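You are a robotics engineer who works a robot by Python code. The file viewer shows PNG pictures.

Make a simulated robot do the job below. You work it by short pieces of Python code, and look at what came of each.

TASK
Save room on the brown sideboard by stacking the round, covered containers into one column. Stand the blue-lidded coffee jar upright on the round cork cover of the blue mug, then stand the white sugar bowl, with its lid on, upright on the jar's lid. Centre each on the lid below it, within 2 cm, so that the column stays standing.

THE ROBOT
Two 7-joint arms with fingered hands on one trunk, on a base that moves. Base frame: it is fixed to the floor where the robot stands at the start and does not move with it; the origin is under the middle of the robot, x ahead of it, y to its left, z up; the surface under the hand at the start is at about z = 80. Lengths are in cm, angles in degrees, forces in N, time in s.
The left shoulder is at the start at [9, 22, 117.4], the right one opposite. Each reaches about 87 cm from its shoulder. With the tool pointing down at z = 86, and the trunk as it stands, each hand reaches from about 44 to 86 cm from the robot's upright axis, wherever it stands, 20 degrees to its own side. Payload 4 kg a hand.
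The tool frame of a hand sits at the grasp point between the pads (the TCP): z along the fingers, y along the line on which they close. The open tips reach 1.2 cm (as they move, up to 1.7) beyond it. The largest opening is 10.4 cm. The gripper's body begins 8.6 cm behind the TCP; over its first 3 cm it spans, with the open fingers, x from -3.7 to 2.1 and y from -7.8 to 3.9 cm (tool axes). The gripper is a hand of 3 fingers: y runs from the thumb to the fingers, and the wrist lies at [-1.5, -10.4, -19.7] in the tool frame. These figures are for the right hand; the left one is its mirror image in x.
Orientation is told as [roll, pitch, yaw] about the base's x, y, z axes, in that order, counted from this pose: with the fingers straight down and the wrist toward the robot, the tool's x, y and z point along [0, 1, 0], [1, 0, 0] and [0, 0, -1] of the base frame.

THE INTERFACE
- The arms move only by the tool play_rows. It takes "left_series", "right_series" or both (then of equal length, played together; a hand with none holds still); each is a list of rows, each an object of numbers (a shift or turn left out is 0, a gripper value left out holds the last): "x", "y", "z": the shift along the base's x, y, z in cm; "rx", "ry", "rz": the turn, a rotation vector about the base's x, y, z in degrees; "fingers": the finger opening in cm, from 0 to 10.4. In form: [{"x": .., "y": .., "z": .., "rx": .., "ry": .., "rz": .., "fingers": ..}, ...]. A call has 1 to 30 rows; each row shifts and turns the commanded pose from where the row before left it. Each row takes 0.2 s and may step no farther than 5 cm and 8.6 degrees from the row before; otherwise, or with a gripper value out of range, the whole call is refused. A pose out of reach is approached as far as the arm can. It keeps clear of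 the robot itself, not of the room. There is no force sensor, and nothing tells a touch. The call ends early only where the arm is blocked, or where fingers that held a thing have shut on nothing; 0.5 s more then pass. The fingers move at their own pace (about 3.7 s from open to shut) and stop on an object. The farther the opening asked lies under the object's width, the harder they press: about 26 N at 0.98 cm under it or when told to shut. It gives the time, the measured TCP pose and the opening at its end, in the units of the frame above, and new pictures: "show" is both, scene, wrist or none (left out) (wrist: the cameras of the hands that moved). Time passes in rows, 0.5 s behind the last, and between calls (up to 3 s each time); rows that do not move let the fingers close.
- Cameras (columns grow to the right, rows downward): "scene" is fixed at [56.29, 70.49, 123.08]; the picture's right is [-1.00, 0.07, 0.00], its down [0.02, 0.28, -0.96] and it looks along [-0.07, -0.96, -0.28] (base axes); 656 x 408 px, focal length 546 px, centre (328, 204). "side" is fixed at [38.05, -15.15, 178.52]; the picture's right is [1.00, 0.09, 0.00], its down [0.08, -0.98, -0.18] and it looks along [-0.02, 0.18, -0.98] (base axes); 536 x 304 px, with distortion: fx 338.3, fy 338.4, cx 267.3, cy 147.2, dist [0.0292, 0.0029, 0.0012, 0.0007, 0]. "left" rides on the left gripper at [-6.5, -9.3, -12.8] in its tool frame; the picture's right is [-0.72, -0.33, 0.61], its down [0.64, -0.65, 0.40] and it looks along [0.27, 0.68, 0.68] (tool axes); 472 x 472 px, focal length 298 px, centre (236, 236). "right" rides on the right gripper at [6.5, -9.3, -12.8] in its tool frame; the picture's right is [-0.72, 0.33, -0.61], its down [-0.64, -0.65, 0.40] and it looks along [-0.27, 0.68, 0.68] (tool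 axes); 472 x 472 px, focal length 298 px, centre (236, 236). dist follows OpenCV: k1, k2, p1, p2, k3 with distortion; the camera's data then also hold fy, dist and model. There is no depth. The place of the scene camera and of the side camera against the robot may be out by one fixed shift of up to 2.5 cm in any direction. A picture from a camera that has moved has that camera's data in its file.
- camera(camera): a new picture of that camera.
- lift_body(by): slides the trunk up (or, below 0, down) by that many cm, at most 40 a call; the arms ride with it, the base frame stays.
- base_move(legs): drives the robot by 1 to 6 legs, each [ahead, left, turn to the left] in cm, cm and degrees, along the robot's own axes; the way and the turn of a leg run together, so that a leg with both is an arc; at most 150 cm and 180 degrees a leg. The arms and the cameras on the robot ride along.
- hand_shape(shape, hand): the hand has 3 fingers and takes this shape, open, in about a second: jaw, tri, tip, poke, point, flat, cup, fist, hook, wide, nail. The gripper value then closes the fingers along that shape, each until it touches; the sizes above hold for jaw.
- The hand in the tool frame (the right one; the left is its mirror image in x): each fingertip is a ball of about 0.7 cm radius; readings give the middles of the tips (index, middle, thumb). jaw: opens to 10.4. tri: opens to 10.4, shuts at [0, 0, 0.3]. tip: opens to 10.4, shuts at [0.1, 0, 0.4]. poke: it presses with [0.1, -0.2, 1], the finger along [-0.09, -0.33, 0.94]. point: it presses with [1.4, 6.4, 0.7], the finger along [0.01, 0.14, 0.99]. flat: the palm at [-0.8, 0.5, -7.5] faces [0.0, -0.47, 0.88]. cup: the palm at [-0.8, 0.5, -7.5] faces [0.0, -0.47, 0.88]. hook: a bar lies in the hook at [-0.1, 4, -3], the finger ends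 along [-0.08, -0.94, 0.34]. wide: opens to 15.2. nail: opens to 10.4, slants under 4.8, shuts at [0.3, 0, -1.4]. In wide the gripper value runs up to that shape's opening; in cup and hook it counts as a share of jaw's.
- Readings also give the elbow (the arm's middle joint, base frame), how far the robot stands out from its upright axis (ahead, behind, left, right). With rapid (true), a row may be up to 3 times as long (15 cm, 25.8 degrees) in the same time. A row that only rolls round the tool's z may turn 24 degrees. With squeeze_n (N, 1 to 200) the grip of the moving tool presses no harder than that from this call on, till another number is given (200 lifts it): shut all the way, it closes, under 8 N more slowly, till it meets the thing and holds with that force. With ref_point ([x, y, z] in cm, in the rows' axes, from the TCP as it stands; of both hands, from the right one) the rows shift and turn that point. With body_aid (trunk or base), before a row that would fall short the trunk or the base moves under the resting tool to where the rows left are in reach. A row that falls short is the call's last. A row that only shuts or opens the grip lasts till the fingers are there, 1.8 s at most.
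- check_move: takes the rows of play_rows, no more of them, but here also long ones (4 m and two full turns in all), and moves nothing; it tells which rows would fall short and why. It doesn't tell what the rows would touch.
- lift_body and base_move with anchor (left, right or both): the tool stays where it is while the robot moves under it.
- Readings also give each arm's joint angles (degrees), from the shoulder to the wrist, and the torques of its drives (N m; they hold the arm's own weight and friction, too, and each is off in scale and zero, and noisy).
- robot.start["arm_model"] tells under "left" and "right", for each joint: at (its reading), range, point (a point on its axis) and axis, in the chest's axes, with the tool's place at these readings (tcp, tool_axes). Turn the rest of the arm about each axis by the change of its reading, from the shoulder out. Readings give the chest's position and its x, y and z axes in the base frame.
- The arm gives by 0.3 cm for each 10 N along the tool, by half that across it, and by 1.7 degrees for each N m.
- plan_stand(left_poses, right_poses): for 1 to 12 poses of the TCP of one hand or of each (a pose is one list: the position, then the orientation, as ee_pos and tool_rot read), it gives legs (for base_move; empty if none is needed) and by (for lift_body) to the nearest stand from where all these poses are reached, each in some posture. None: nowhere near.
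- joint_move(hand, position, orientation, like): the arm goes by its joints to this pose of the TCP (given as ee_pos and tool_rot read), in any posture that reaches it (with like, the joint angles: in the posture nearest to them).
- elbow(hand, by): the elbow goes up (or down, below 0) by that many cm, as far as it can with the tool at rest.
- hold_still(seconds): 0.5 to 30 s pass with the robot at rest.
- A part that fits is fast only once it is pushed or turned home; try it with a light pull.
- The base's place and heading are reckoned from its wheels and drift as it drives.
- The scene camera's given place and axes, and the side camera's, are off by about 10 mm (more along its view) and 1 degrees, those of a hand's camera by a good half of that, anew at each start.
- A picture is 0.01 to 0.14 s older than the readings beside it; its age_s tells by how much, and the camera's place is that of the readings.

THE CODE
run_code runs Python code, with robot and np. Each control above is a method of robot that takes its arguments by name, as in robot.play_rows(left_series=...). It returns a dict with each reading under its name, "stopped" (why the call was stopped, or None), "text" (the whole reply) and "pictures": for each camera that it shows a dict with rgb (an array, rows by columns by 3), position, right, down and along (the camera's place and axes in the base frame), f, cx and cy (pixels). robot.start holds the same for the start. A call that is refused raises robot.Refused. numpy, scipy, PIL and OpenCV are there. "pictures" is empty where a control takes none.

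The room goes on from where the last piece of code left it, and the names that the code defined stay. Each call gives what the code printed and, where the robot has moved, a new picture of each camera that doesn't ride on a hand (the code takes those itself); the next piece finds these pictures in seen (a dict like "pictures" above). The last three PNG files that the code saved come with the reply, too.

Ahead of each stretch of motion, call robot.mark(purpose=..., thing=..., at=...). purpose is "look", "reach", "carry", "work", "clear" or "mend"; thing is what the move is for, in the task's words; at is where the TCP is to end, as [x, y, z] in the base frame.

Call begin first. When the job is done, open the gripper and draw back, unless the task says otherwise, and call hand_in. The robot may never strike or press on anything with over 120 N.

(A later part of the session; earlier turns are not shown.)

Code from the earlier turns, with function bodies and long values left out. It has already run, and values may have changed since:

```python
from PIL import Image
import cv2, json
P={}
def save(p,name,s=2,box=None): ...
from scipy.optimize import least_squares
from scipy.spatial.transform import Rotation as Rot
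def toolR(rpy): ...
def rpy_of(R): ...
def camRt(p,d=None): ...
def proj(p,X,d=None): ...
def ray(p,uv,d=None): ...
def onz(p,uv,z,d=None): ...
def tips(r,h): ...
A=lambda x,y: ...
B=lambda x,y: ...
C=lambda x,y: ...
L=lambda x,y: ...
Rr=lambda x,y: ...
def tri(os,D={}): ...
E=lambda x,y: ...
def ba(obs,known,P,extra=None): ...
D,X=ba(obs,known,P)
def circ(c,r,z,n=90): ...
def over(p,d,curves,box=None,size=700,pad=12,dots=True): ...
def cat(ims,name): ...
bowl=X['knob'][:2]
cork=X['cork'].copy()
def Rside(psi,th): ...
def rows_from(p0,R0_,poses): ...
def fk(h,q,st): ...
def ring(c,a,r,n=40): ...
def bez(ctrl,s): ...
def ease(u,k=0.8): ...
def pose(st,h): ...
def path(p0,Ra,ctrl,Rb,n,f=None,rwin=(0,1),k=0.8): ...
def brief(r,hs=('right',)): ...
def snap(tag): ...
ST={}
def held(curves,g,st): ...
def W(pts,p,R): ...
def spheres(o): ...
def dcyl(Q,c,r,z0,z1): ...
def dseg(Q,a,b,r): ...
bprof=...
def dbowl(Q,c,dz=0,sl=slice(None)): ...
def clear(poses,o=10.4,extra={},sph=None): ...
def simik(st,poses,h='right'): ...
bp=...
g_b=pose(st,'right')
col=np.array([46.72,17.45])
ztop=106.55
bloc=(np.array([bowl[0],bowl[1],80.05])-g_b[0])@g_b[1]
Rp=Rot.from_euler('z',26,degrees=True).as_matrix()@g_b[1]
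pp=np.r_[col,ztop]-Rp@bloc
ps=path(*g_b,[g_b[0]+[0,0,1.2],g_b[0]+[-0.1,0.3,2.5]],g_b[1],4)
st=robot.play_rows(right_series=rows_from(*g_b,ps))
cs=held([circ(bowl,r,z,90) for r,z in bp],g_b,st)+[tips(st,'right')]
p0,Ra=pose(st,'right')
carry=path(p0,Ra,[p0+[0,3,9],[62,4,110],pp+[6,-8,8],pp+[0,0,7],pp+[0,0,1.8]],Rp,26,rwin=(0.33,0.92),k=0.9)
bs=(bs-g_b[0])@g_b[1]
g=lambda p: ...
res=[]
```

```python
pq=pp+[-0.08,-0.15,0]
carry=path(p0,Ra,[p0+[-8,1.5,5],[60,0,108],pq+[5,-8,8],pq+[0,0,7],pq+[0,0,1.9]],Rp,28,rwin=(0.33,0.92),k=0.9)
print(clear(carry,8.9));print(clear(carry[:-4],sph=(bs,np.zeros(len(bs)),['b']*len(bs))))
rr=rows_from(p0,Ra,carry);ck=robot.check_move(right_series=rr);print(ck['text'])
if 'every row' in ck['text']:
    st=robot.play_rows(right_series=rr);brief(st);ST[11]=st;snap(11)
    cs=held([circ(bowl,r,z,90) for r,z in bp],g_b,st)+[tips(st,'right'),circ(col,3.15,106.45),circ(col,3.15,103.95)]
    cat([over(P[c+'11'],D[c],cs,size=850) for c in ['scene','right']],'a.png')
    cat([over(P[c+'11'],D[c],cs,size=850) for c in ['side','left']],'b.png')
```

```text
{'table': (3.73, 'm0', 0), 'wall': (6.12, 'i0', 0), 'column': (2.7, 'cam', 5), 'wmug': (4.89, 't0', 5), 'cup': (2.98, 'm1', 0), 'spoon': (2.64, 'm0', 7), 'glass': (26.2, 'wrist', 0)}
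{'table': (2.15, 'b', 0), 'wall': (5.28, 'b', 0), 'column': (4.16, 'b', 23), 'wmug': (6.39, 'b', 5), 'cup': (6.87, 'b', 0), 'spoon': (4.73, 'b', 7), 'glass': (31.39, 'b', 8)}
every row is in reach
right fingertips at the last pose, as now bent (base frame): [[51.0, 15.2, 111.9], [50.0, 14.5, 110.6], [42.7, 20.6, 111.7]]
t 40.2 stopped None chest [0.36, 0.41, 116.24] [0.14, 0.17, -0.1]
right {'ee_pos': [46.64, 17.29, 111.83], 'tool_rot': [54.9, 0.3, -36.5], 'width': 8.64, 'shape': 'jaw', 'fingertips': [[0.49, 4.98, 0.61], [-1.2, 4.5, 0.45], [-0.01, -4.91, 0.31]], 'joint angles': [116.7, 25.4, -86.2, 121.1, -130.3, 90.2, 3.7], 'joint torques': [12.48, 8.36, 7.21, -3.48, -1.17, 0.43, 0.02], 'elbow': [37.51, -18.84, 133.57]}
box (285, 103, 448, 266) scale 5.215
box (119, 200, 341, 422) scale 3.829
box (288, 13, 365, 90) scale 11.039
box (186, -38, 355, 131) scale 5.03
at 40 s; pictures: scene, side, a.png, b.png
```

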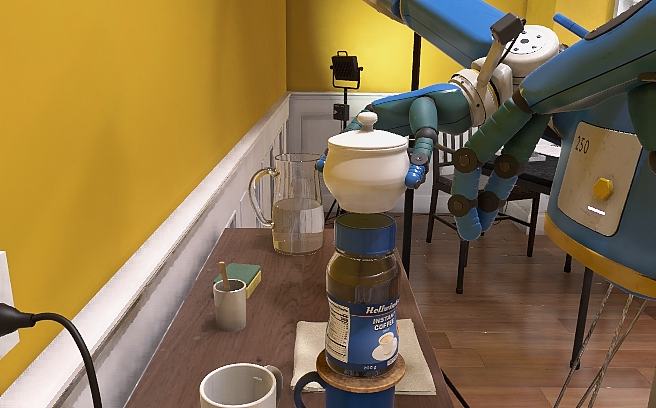

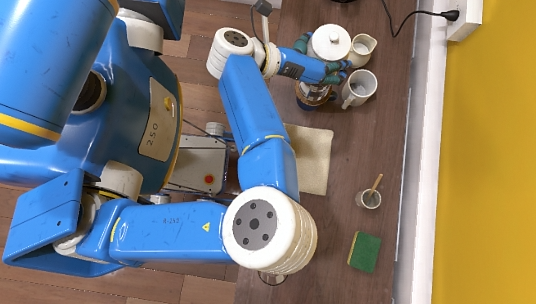

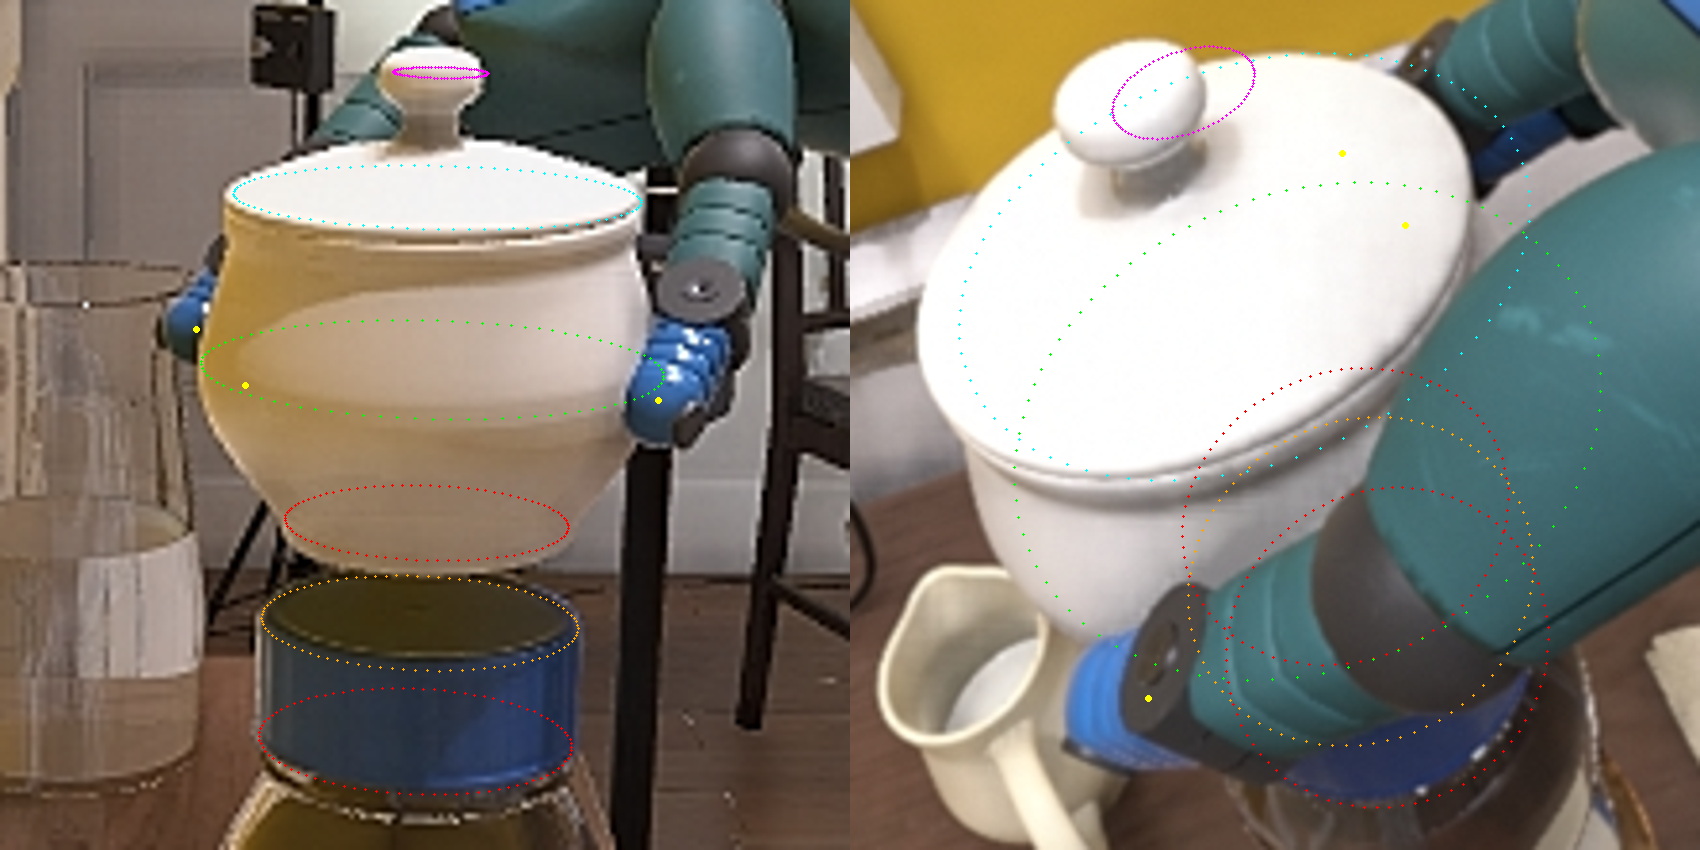

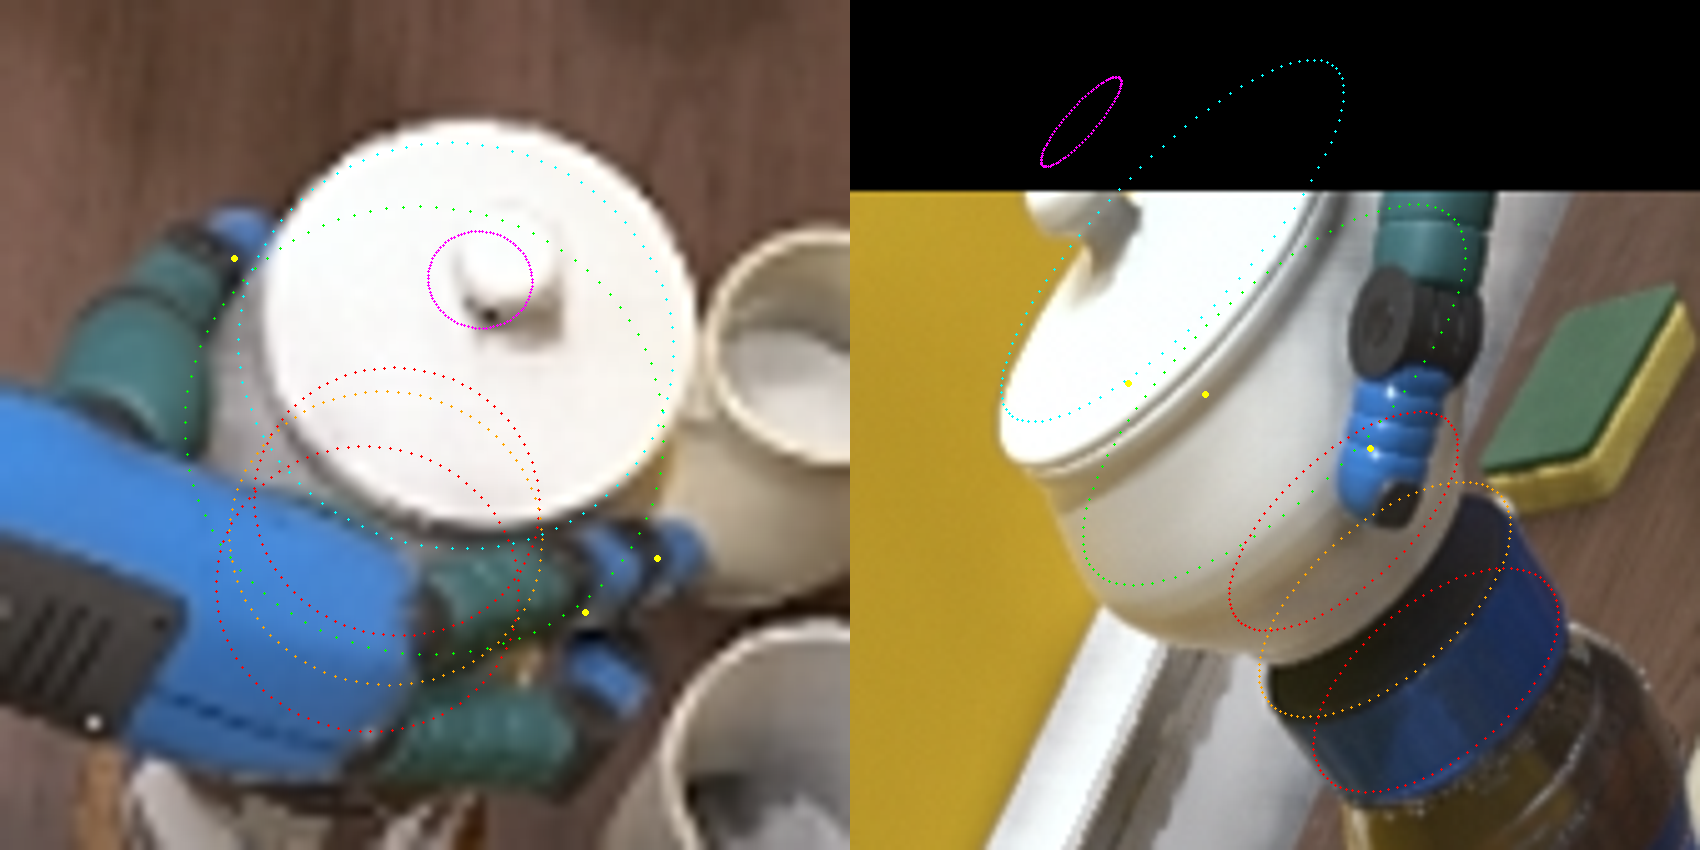

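```python
def U(box,s,pts,x0=0): return (np.array(pts,float)-[x0,0])/s+box[:2]
def fitpose(sets,x0,Dd=D):
    def f(x):
        Rr_=Rot.from_rotvec(np.radians([x[3],x[4],0])).as_matrix();r=[]
        for pic,(rad,h),uv in sets:
            c=pic.rstrip('0123456789');q=proj(P[pic],circ([0,0],rad,h,1500)@Rr_.T+x[:3],Dd[c])
            if rad==0: r+=list((q[0]-uv[0]))
            else:
                cn=q.astype(np.float32).reshape(-1,1,2)
                r+=[cv2.pointPolygonTest(cn,(float(u[0]),float(u[1])),True) for u in uv]
        return np.r_[r,x[3]/5,x[4]/5]
    s=least_squares(lambda d:f(np.array(x0)+d-1),np.ones(5),diff_step=1e-2);return (np.array(x0)+s.x-1).round(2),s.fun.round(1)
bs_=(285,103);bd=(288,13);bl=(186,-38)
sets=[('scene11',(3.93,6.5),U(bs_,5.215,[(225,193),(644,203),(430,231),(320,224),(550,227)])),
('scene11',(2.8,0),U(bs_,5.215,[(430,572),(350,564),(510,567),(285,530),(572,537)])),
('scene11',(0,8.85),U(bs_,5.215,[(432,72)])),
('side11',(3.93,6.5),U(bd,11.039,[(470,121),(696,320),(490,525),(263,320),(630,180),(325,175),(335,470)])),
('left11',(3.93,6.5),U(bl,5.03,[(1000,432),(1030,465),(1100,445),(1200,365),(1280,265),(1035,330)],850)),
('left11',(2.8,0),U(bl,5.03,[(1262,664),(1320,648),(1390,595),(1435,540)],850))]
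print(fitpose(sets,[46.7,17.5,108.4,0,0]))
sets2=[('scene6',(3.15,0),U((261,202),3.131,[(231,60),(425,66),(328,33),(328,89)])),
('side6',(3.15,0),U((275,36),7.75,[(1000,93),(1108,198),(1000,302),(892,200)],620)),
('left6',(3.15,0),U((245,46),3.924,[(1490,52),(1527,85),(1333,200),(1360,238),(1400,105),(1455,197)],1240))]
print(fitpose(sets2,[46.7,17.5,106.5,0,0]))
print(held([np.array([[bowl[0],bowl[1],80.05]])],g_b,st))
```

```text
(array([ 46.71,  18.01, 108.35,   0.  ,   0.39]), array([-2.1, -1. ,  2.3,  2.1,  2.6,  1.1,  1. ,  1.1, -0.1, -0.5,  1.8,
        2.2,  1.1, -1.4, -0.9,  1.7, -0.4,  1.7,  0.4,  2.1, -1.2, -2.7,
       -2.6, -1.6,  1.8, -0.4, -0.9, -0.9, -1.3,  0. ,  0.1]))
(array([ 46.67,  17.59, 106.41,   0.89,   1.78]), array([-1.5, -0.1, -2. ,  1.7,  0.1, -1.2, -0.4,  1.4,  0. , -1. ,  1. ,
       -0.9,  2.4, -1.1,  0.2,  0.4]))
[array([[ 46.63244649,  17.29427481, 108.46998227]])]
at 40 s; pictures: none, as the robot has not moved
```

```python
p0,Ra=pose(st,'right')
ps=path(p0,Ra,[p0+[-0.02,-0.4,-0.3],p0+[-0.02,-0.4,-1],p0+[-0.02,-0.4,-1.95]],Ra,8)
st=robot.play_rows(right_series=rows_from(p0,Ra,ps));brief(st);ST[12]=st;snap(12);print(ps[-1][0])
cs=[circ(col,r,z+26.5,90) for r,z in bp]+[tips(st,'right'),circ(col,3.15,106.45),circ(col,3.15,103.95)]
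cat([over(P[c+'12'],D[c],cs,size=850) for c in ['scene','right']],'a.png')
cat([over(P[c+'12'],D[c],cs,size=850) for c in ['side','left']],'b.png')
save(P['scene12'],'c.png',9,(310,170,430,270))
```

```text
t 42.3 stopped None chest [0.23, 0.32, 116.4] [0.14, 0.17, -0.1]
right {'ee_pos': [46.62, 17.08, 110.19], 'tool_rot': [55.1, 0.1, -36.6], 'width': 8.64, 'shape': 'jaw', 'fingertips': [[0.64, 4.99, 0.57], [-1.12, 4.45, 0.38], [-0.01, -4.91, 0.31]], 'joint angles': [115.3, 24.4, -88.1, 121.9, -132.7, 90.6, 5.6], 'joint torques': [10.59, 5.9, 5.32, -1.54, -0.31, -0.08, -0.09], 'elbow': [38.04, -18.51, 132.78]}
[ 46.62  16.89 109.88]
box (294, 123, 438, 267) scale 5.903
box (117, 206, 323, 412) scale 4.126
box (289, 18, 362, 91) scale 11.644
box (202, -15, 349, 132) scale 5.782
at 42 s; pictures: scene, side, a.png, b.png, c.png
```

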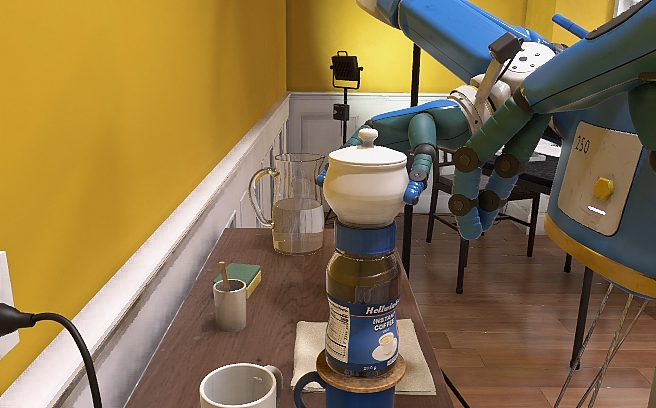

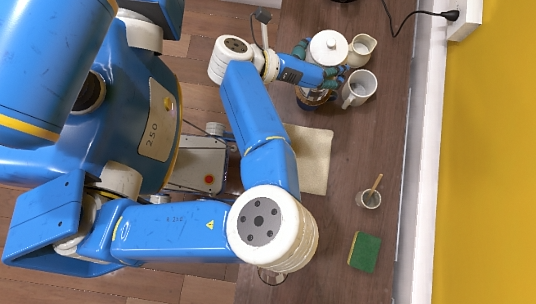

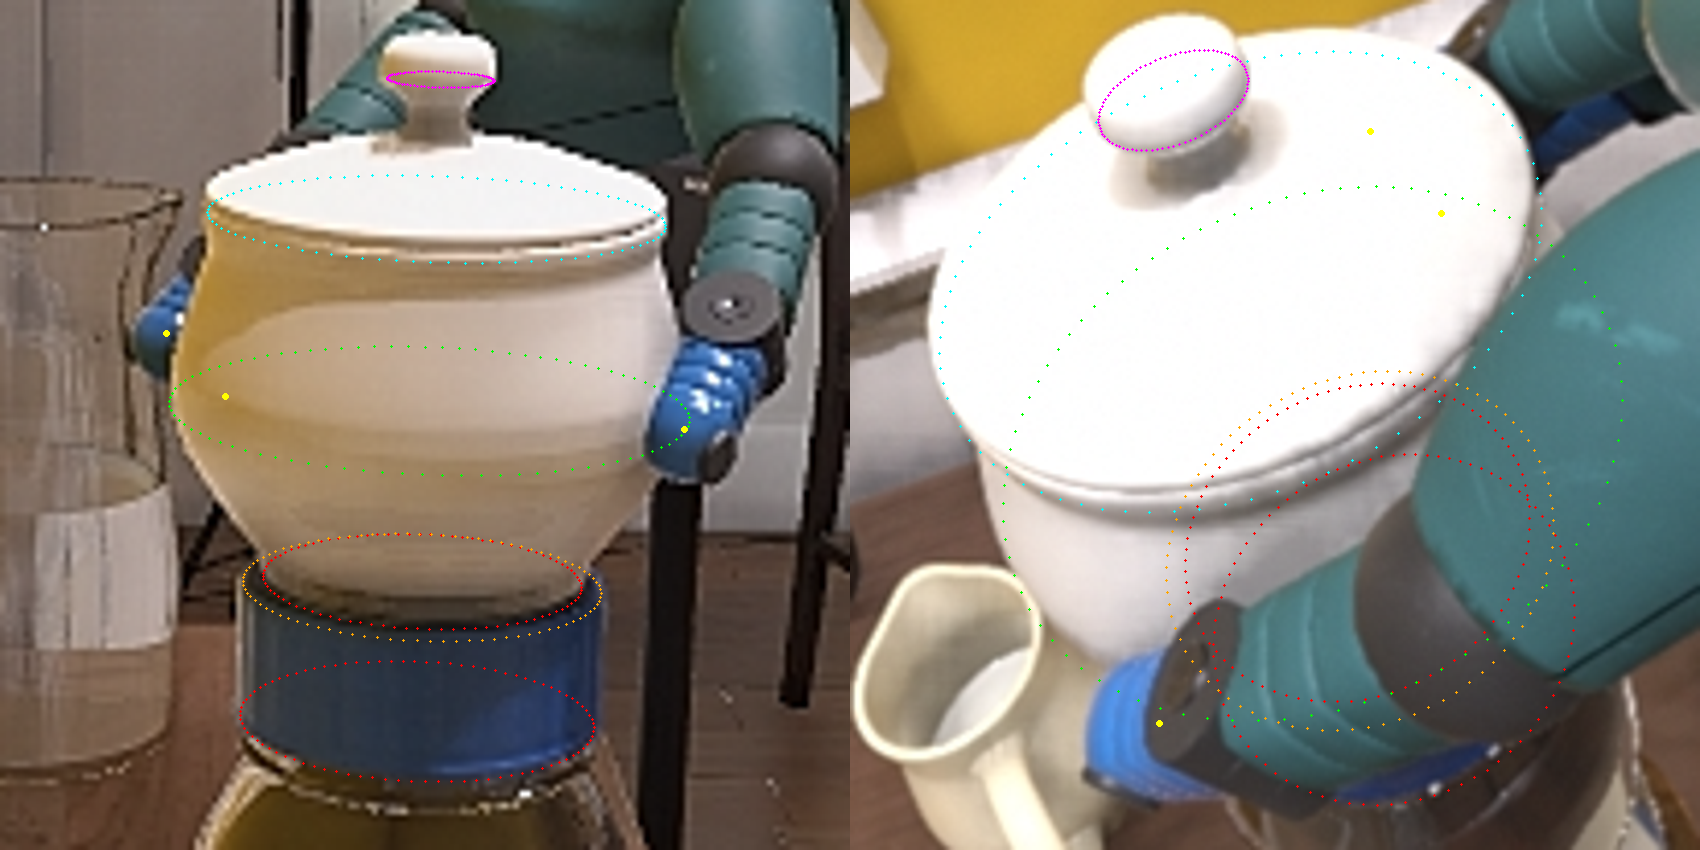

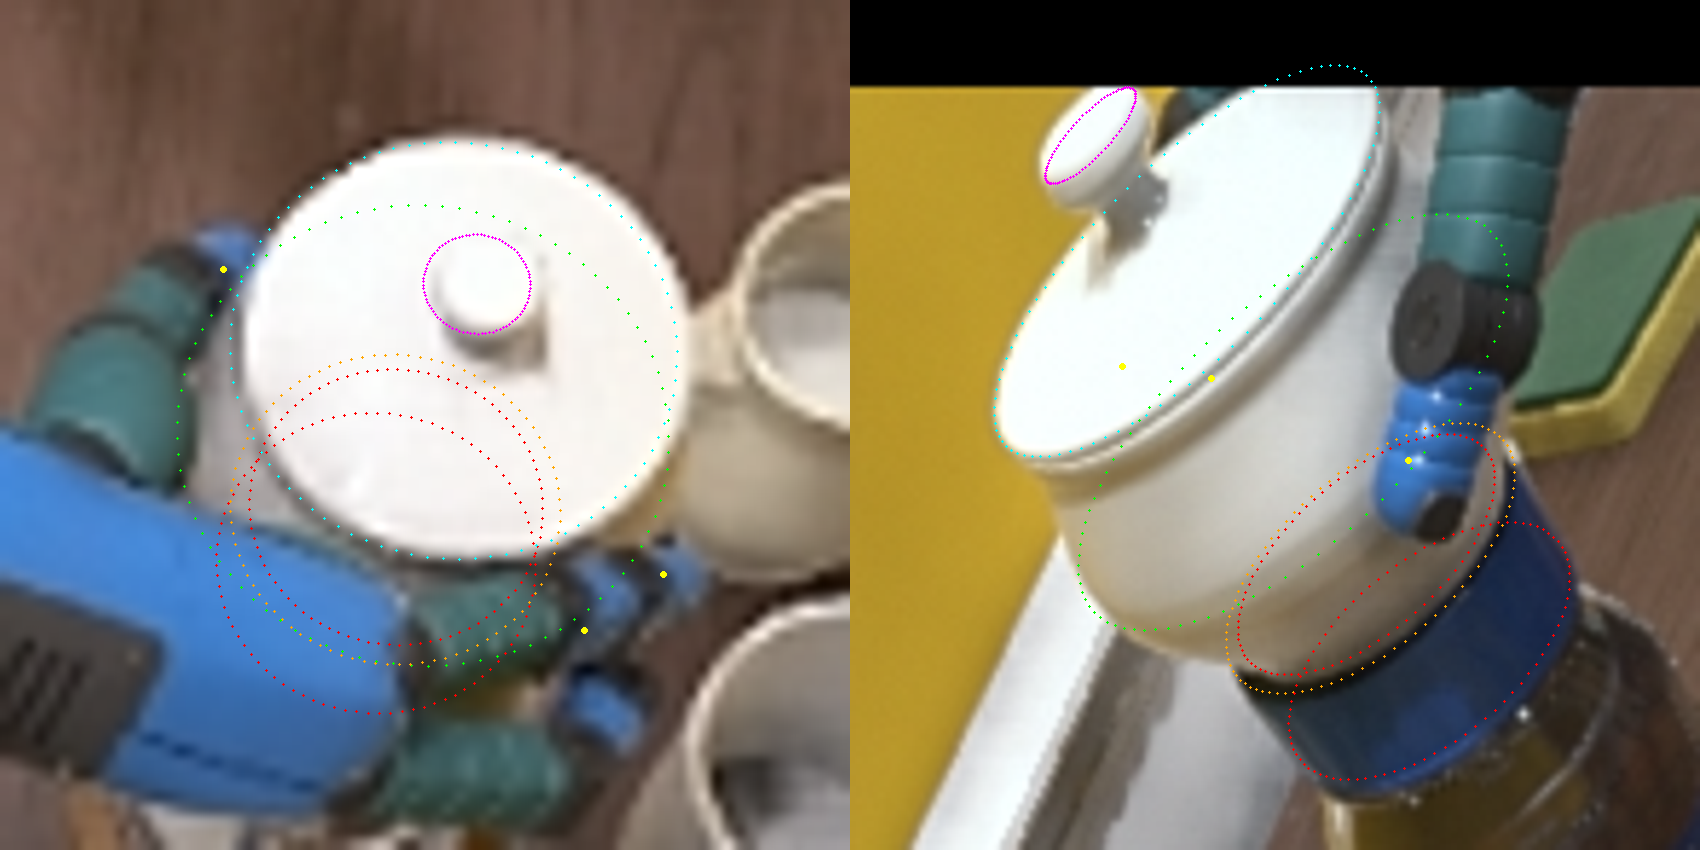

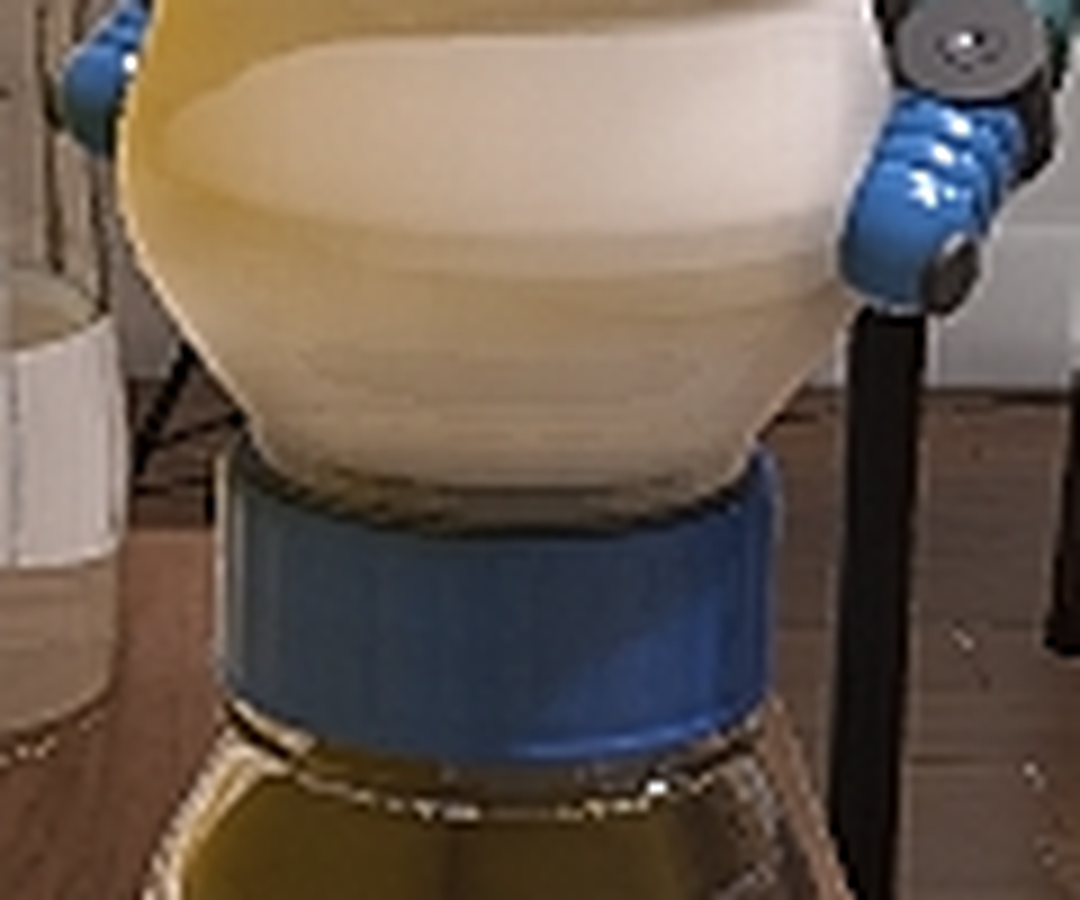

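```python
p0,Ra=pose(st,'right')
h2=Ra[:,2]*[1,1,0];h2/=np.linalg.norm(h2)
endp=np.array([44,-3,113.]);Re=Rside(75,62)
def retreat(p0,Ra): return path(p0,Ra,[p0-h2*5+[0,0,1.8],p0-h2*10+[0,0,3],endp],Re,18,rwin=(0.33,1.0),k=0.85)
ps=retreat(p0,Ra)
print([clear([q],extra={'bowl':lambda Q:dbowl(Q,p0[:2]+h2[:2]*0.15,26.7)})['bowl'][0] for q in ps])
ck=robot.check_move(right_series=[{'fingers':10.4}]+rows_from(p0,Ra,ps));print(ck['text'])
for q,pts,e in simik(st,ps)[2::3]: print(q.round(),pts[3].round(),pts[5].round(),round(e,2))
if 'every row' in ck['text']:
    robot.mark(purpose='clear',thing='white sugar bowl',at=[float(v) for v in endp])
    st=robot.play_rows(right_series=[{'fingers':10.4}]);brief(st);ST[13]=st;snap(13)
    cs=[circ(col,r,z+26.6,90) for r,z in bp]+[tips(st,'right')]
    cat([over(P[c+'13'],D[c],cs,size=640) for c in ['scene','side','left']],'a.png')
```

```text
[0.48, 0.72, 0.96, 1.36, 2.04, 2.81, 3.8, 4.95, 6.2, 7.53, 8.89, 10.24, 11.52, 12.69, 13.7, 14.51, 15.1, 15.44]
every row is in reach
right fingertips at the last pose, as now bent (base frame): [[49.0, -3.5, 112.4], [48.1, -4.9, 111.8], [39.3, -1.7, 112.4]]
[ 116.   27.  -88.  125. -132.   91.    6.] [ 38. -19. 133.] [ 27.   8. 121.] 0.0
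[ 116.   32.  -86.  133. -130.   94.    8.] [ 37. -22. 135.] [ 25.   5. 122.] 0.0
[ 104.   41.  -74.  140. -130.   98.   -9.] [ 38. -29. 130.] [ 25.   0. 124.] 0.44
[  76.   39.  -45.  140. -132.  111.  -45.] [ 39. -33. 116.] [ 28.  -5. 127.] 1.64
[  68.   43.  -34.  140. -125.  111.  -63.] [ 37. -36. 113.] [ 30.  -9. 129.] 0.83
[  66.   45.  -30.  140. -121.  111.  -71.] [ 36. -37. 113.] [ 31. -11. 130.] 0.0
t 44.0 stopped None chest [0.25, 0.36, 116.39] [0.14, 0.17, -0.1]
right {'ee_pos': [46.56, 17.09, 109.77], 'tool_rot': [54.9, 0.3, -36.5], 'width': 9.93, 'shape': 'jaw', 'fingertips': [[0.64, 5.84, 0.34], [-1.17, 5.88, 0.47], [0.03, -5.91, 0.14]], 'joint angles': [115.1, 24.3, -88.3, 121.9, -132.8, 90.5, 5.7], 'joint torques': [11.76, 7.28, 6.32, -2.0, -0.69, 0.26, -0.07], 'elbow': [38.04, -18.52, 132.62]}
box (305, 117, 432, 244) scale 5.039
box (290, 17, 361, 88) scale 9.014
box (206, -16, 335, 113) scale 4.961
at 44 s; pictures: scene, side, a.png
```

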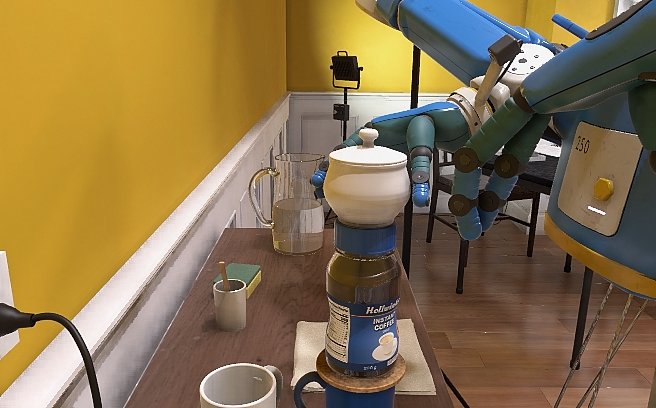

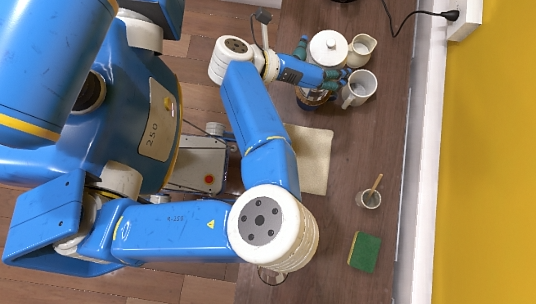

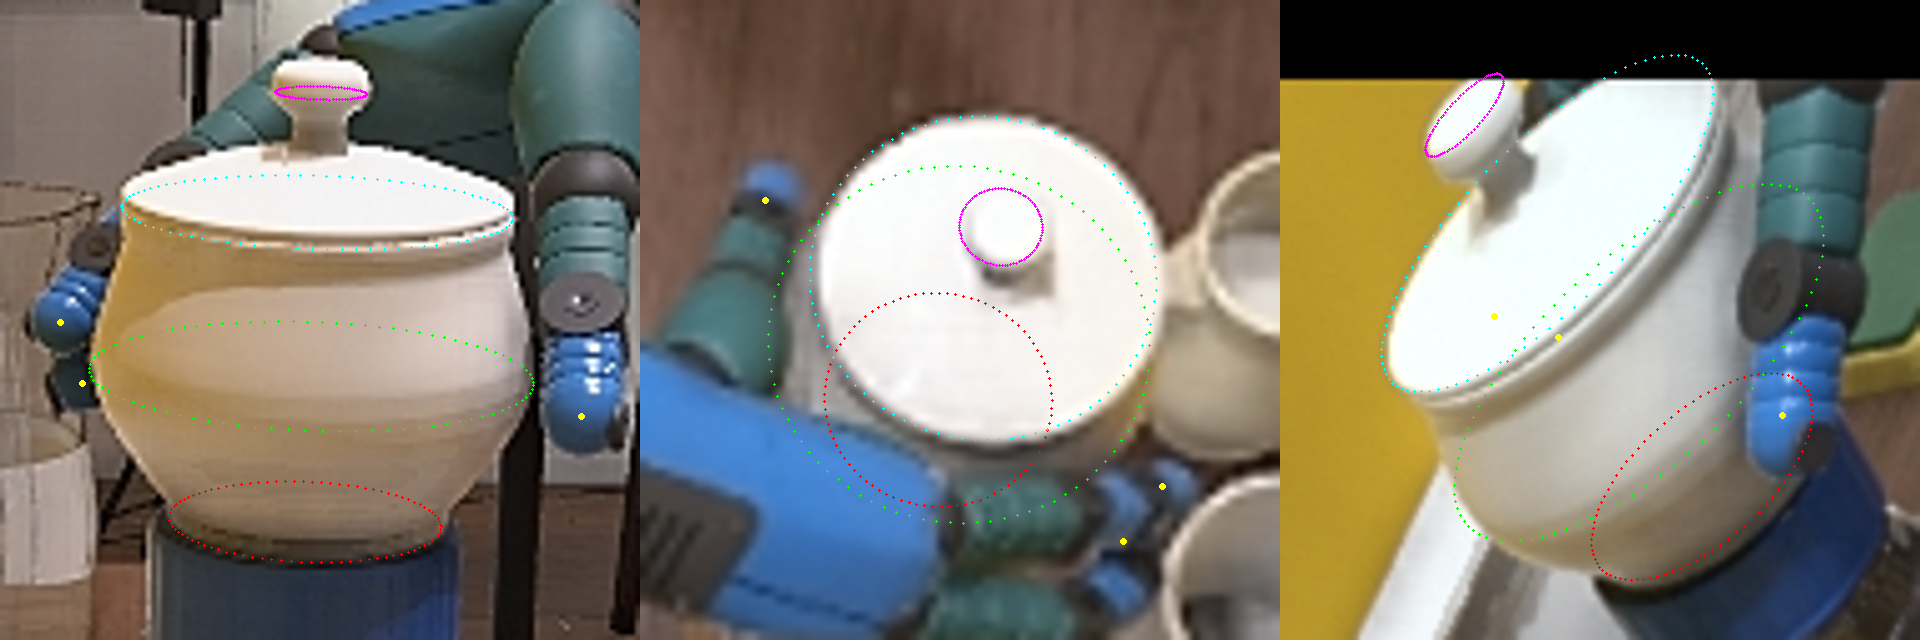

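```python
p0,Ra=pose(st,'right')
opts=[]
for endp,Re,bk,rw in [([50,0,113],Rside(70,65),9,0.3),([49,1,113],Rside(75,75),9,0.25),([51,0,112],Rside(80,80),9,0.25)]:
    ps=path(p0,Ra,[p0-h2*5+[0,0,1.8],p0-h2*bk+[0,0,3],p0-h2*bk+[1,-4,3],endp],Re,18,rwin=(rw,0.85),k=0.85)
    print([clear([q],extra={'bowl':lambda Q:dbowl(Q,p0[:2]+h2[:2]*0.25,26.6)})['bowl'][0] for q in ps])
    print(robot.check_move(right_series=rows_from(p0,Ra,ps))['text'])
    for q,pts,e in simik(st,ps)[2::3]: print(q.round(),pts[3].round(),pts[5].round(),round(e,2))
    opts.append(ps)
```

```text
[0.44, 0.66, 0.89, 1.28, 1.96, 2.87, 3.86, 4.85, 5.74, 6.5, 7.2, 7.89, 8.57, 9.19, 9.74, 10.12, 10.38, 10.53]
every row is in reach
right fingertips at the last pose, as now bent (base frame): [[55.7, -1.4, 113.1], [55.3, -2.9, 112.2], [44.4, 2.1, 112.9]]
[ 115.   27.  -88.  125. -132.   91.    6.] [ 38. -19. 133.] [ 27.   8. 121.] 0.0
[ 116.   32.  -86.  133. -130.   93.    7.] [ 37. -22. 134.] [ 25.   5. 122.] 0.0
[ 117.   44.  -84.  138. -122.   86.   -7.] [ 35. -28. 136.] [ 26.   0. 125.] 0.0
[ 116.   55.  -84.  135. -113.   77.  -32.] [ 33. -34. 136.] [ 31.  -3. 128.] 0.0
[ 115.   59.  -85.  129. -107.   73.  -50.] [ 32. -36. 136.] [ 35.  -5. 130.] 0.0
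[ 114.   60.  -86.  127. -107.   72.  -54.] [ 32. -37. 135.] [ 37.  -6. 130.] 0.0
[0.44, 0.65, 0.86, 1.2, 1.78, 2.59, 3.65, 4.82, 5.82, 6.67, 7.41, 8.07, 8.68, 9.22, 9.68, 9.98, 10.18, 10.28]
every row is in reach
right fingertips at the last pose, as now bent (base frame): [[54.8, 0.1, 113.0], [54.5, -1.6, 112.4], [43.2, 2.5, 112.9]]
[ 115.   26.  -88.  125. -132.   91.    6.] [ 38. -19. 133.] [ 27.   8. 120.] 0.0
[ 116.   32.  -86.  131. -128.   91.    3.] [ 37. -22. 135.] [ 26.   6. 122.] 0.0
[ 118.   43.  -83.  135. -117.   85.  -15.] [ 35. -28. 137.] [ 27.   2. 126.] 0.0
[ 118.   52.  -83.  131. -106.   79.  -42.] [ 33. -32. 137.] [ 32.  -1. 130.] 0.0
[ 117.   54.  -84.  124. -100.   78.  -61.] [ 33. -33. 137.] [ 36.  -2. 132.] 0.0
[ 116.   55.  -85.  122. -100.   77.  -64.] [ 33. -34. 136.] [ 37.  -3. 132.] 0.0
[0.45, 0.67, 0.9, 1.31, 2.0, 2.96, 4.14, 5.21, 6.14, 6.94, 7.7, 8.45, 9.19, 9.87, 10.46, 10.84, 11.1, 11.25]
every row is in reach
right fingertips at the last pose, as now bent (base frame): [[56.8, -0.4, 111.9], [56.6, -2.1, 111.5], [45.1, 1.0, 111.9]]
[ 115.   27.  -88.  125. -132.   91.    6.] [ 38. -19. 133.] [ 27.   8. 121.] 0.0
[ 117.   33.  -86.  132. -128.   91.    3.] [ 37. -22. 135.] [ 26.   5. 123.] 0.0
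[ 118.   46.  -84.  136. -117.   83.  -20.] [ 35. -29. 137.] [ 28.   1. 127.] 0.0
[ 117.   53.  -85.  128. -106.   77.  -51.] [ 33. -33. 137.] [ 33.  -2. 130.] 0.0
[ 116.   54.  -86.  120. -100.   76.  -72.] [ 33. -33. 136.] [ 38.  -2. 131.] 0.0
[ 115.   55.  -87.  119. -100.   75.  -75.] [ 33. -34. 136.] [ 40.  -3. 131.] 0.0
at 44 s; pictures: scene, side
```

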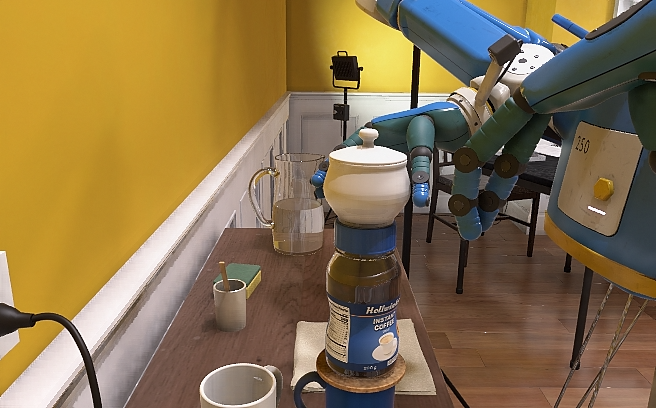

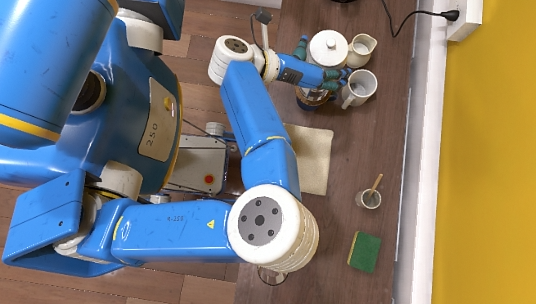

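```python
endp=[51,-4,113]
ps=path(p0,Ra,[p0-h2*5+[0,0,1.8],p0-h2*9+[0,0,3],p0-h2*9+[1,-4,3],endp],Rside(76,75),20,rwin=(0.25,0.8),k=0.85)
print([clear([q],extra={'bowl':lambda Q:dbowl(Q,p0[:2]+h2[:2]*0.25,26.6)})['bowl'][0] for q in ps])
rr=rows_from(p0,Ra,ps);ck=robot.check_move(right_series=rr);print(ck['text'])
if 'every row' in ck['text']:
    robot.mark(purpose='clear',thing='white sugar bowl',at=endp)
    st=robot.play_rows(right_series=rr);brief(st);snap(14)
    cs=[circ(cork,3.9,113.2),circ(cork,3.15,106.5),circ(cork,3.5,89.9),circ(cork,5,89.9)]
    cat([over(P[c+'14'],D[c],cs,size=640,pad=24) for c in ['scene','side','left']],'a.png')
    im=lambda k,b,s:Image.fromarray(np.asarray(P[k]['rgb']).astype('uint8')).crop(b).resize(((b[2]-b[0])*s,(b[3]-b[1])*s),Image.BICUBIC)
    cat([im(k,(160,110,450,408),3) for k in ('scene','scene14')],'b.png')
```

```text
[0.45, 0.66, 0.88, 1.26, 1.93, 2.85, 3.85, 4.9, 5.91, 6.91, 7.94, 9.02, 10.13, 11.21, 12.22, 13.11, 13.78, 14.32, 14.71, 14.93]
every row is in reach
right fingertips at the last pose, as now bent (base frame): [[56.8, -4.8, 113.0], [56.5, -6.5, 112.4], [45.2, -2.6, 112.9]]
t 48.3 stopped None chest [0.2, 0.1, 116.33] [0.14, 0.17, -0.1]
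right {'ee_pos': [51.07, -4.07, 113.21], 'tool_rot': [15.4, 0.3, -13.8], 'width': 9.89, 'shape': 'jaw', 'fingertips': [[0.64, 5.84, 0.34], [-1.06, 5.89, 0.39], [0.03, -5.91, 0.14]], 'joint angles': [115.1, 64.3, -87.0, 123.8, -100.1, 72.4, -72.4], 'joint torques': [11.03, 3.87, 6.09, -3.58, -0.61, -0.34, -0.02], 'elbow': [30.31, -39.14, 135.71]}
box (219, 127, 504, 412) scale 2.246
box (259, 5, 382, 128) scale 5.203
box (179, -29, 426, 218) scale 2.591
at 48 s; pictures: scene, side, a.png, b.png
```

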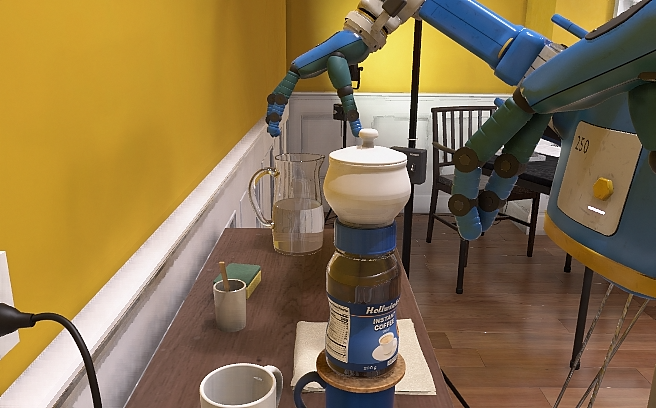

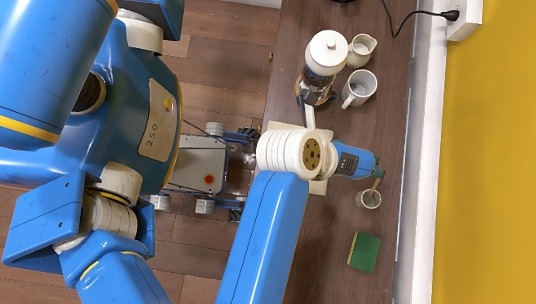

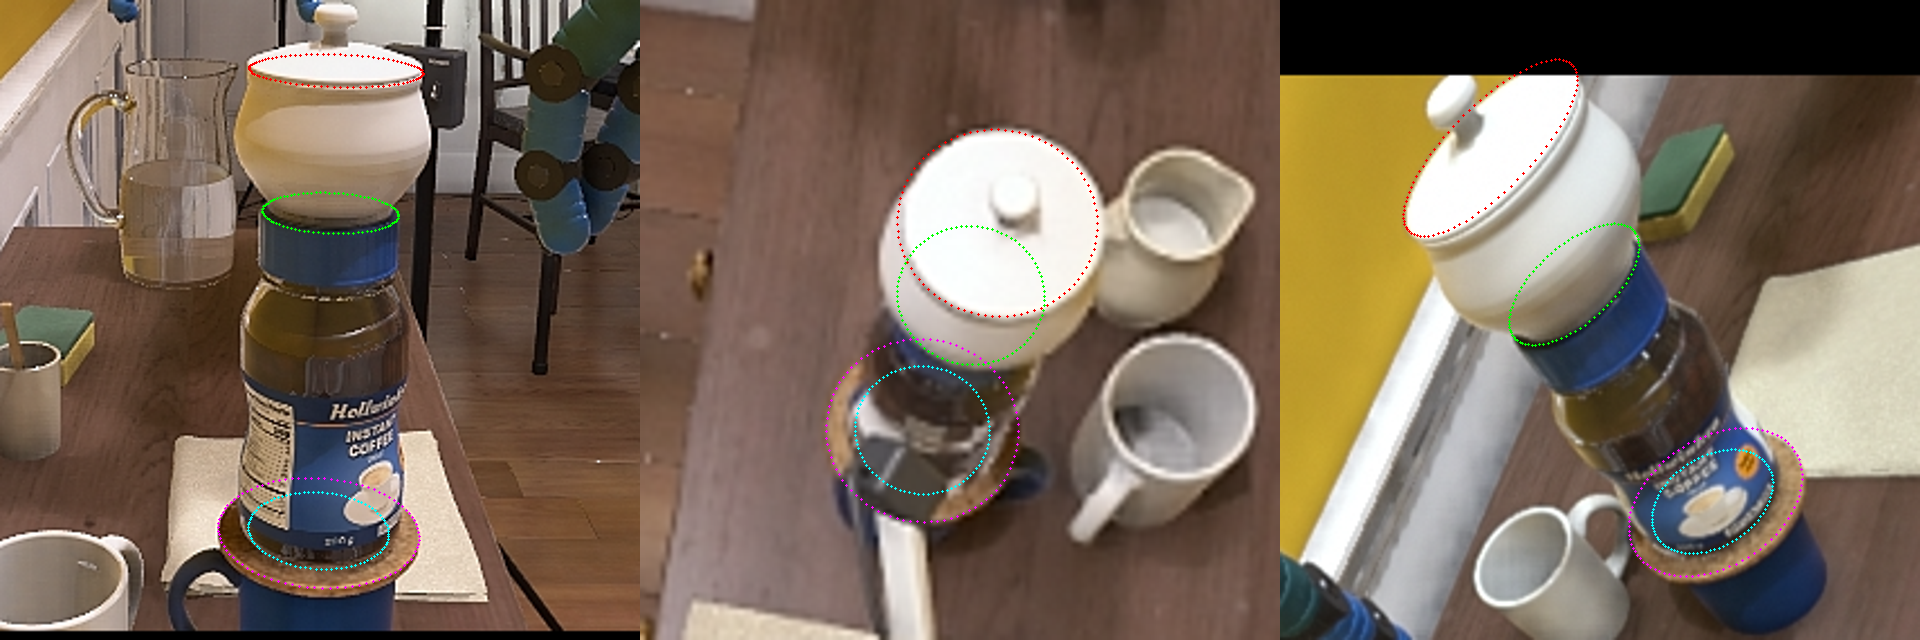

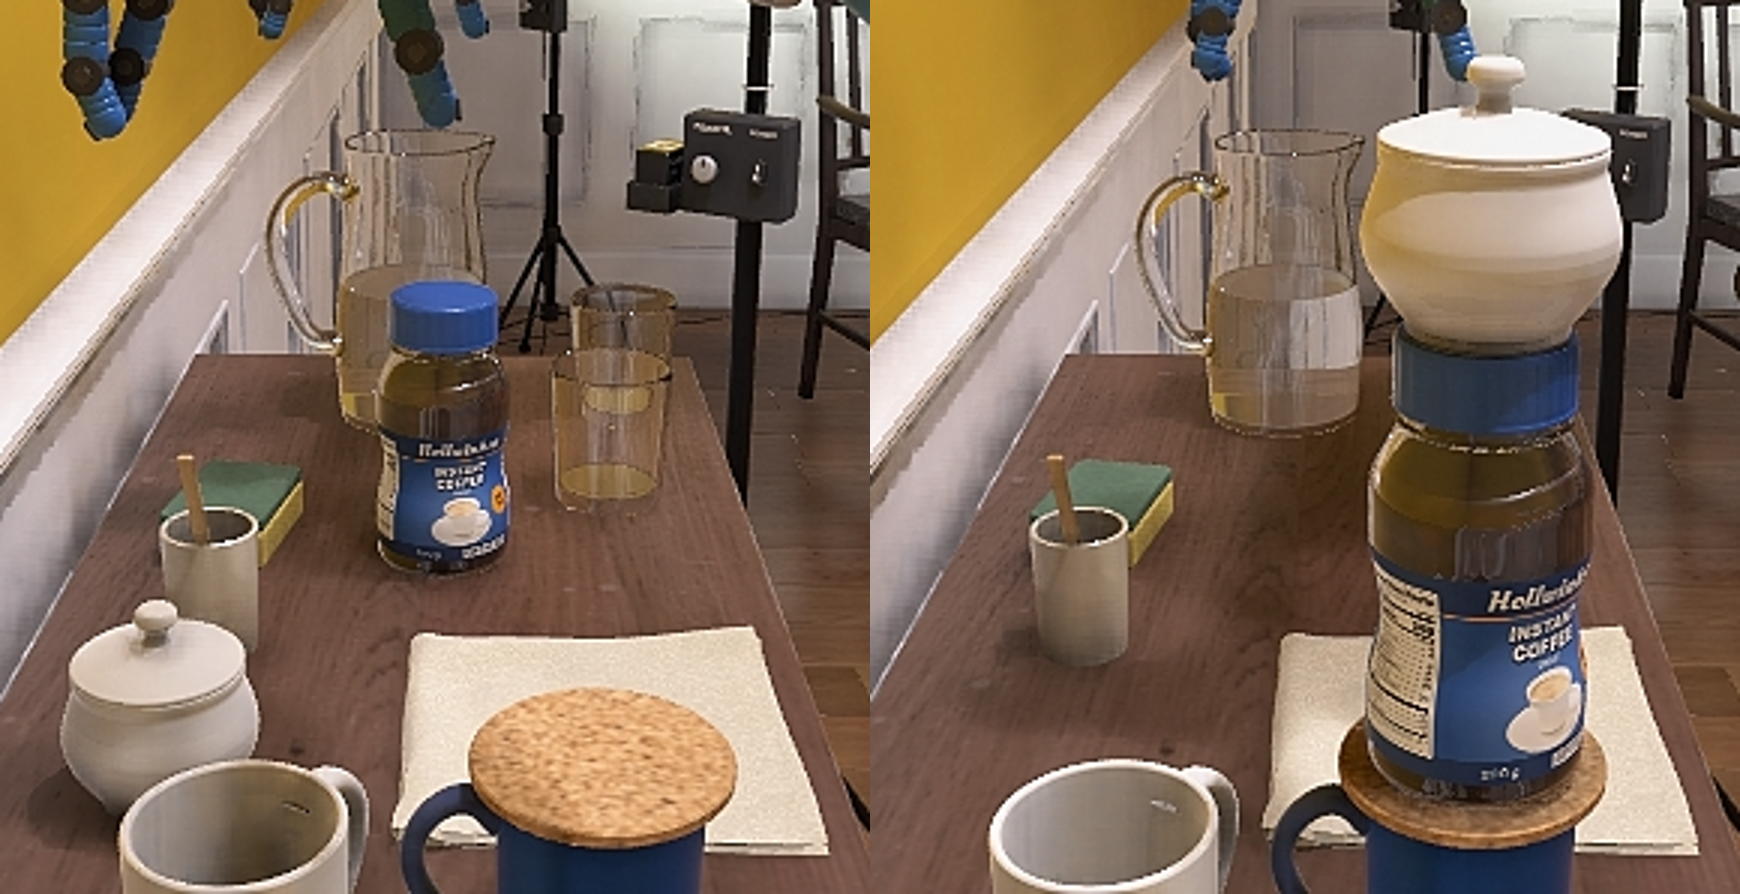

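Request:
hand_in()

```text
Handed in.
```

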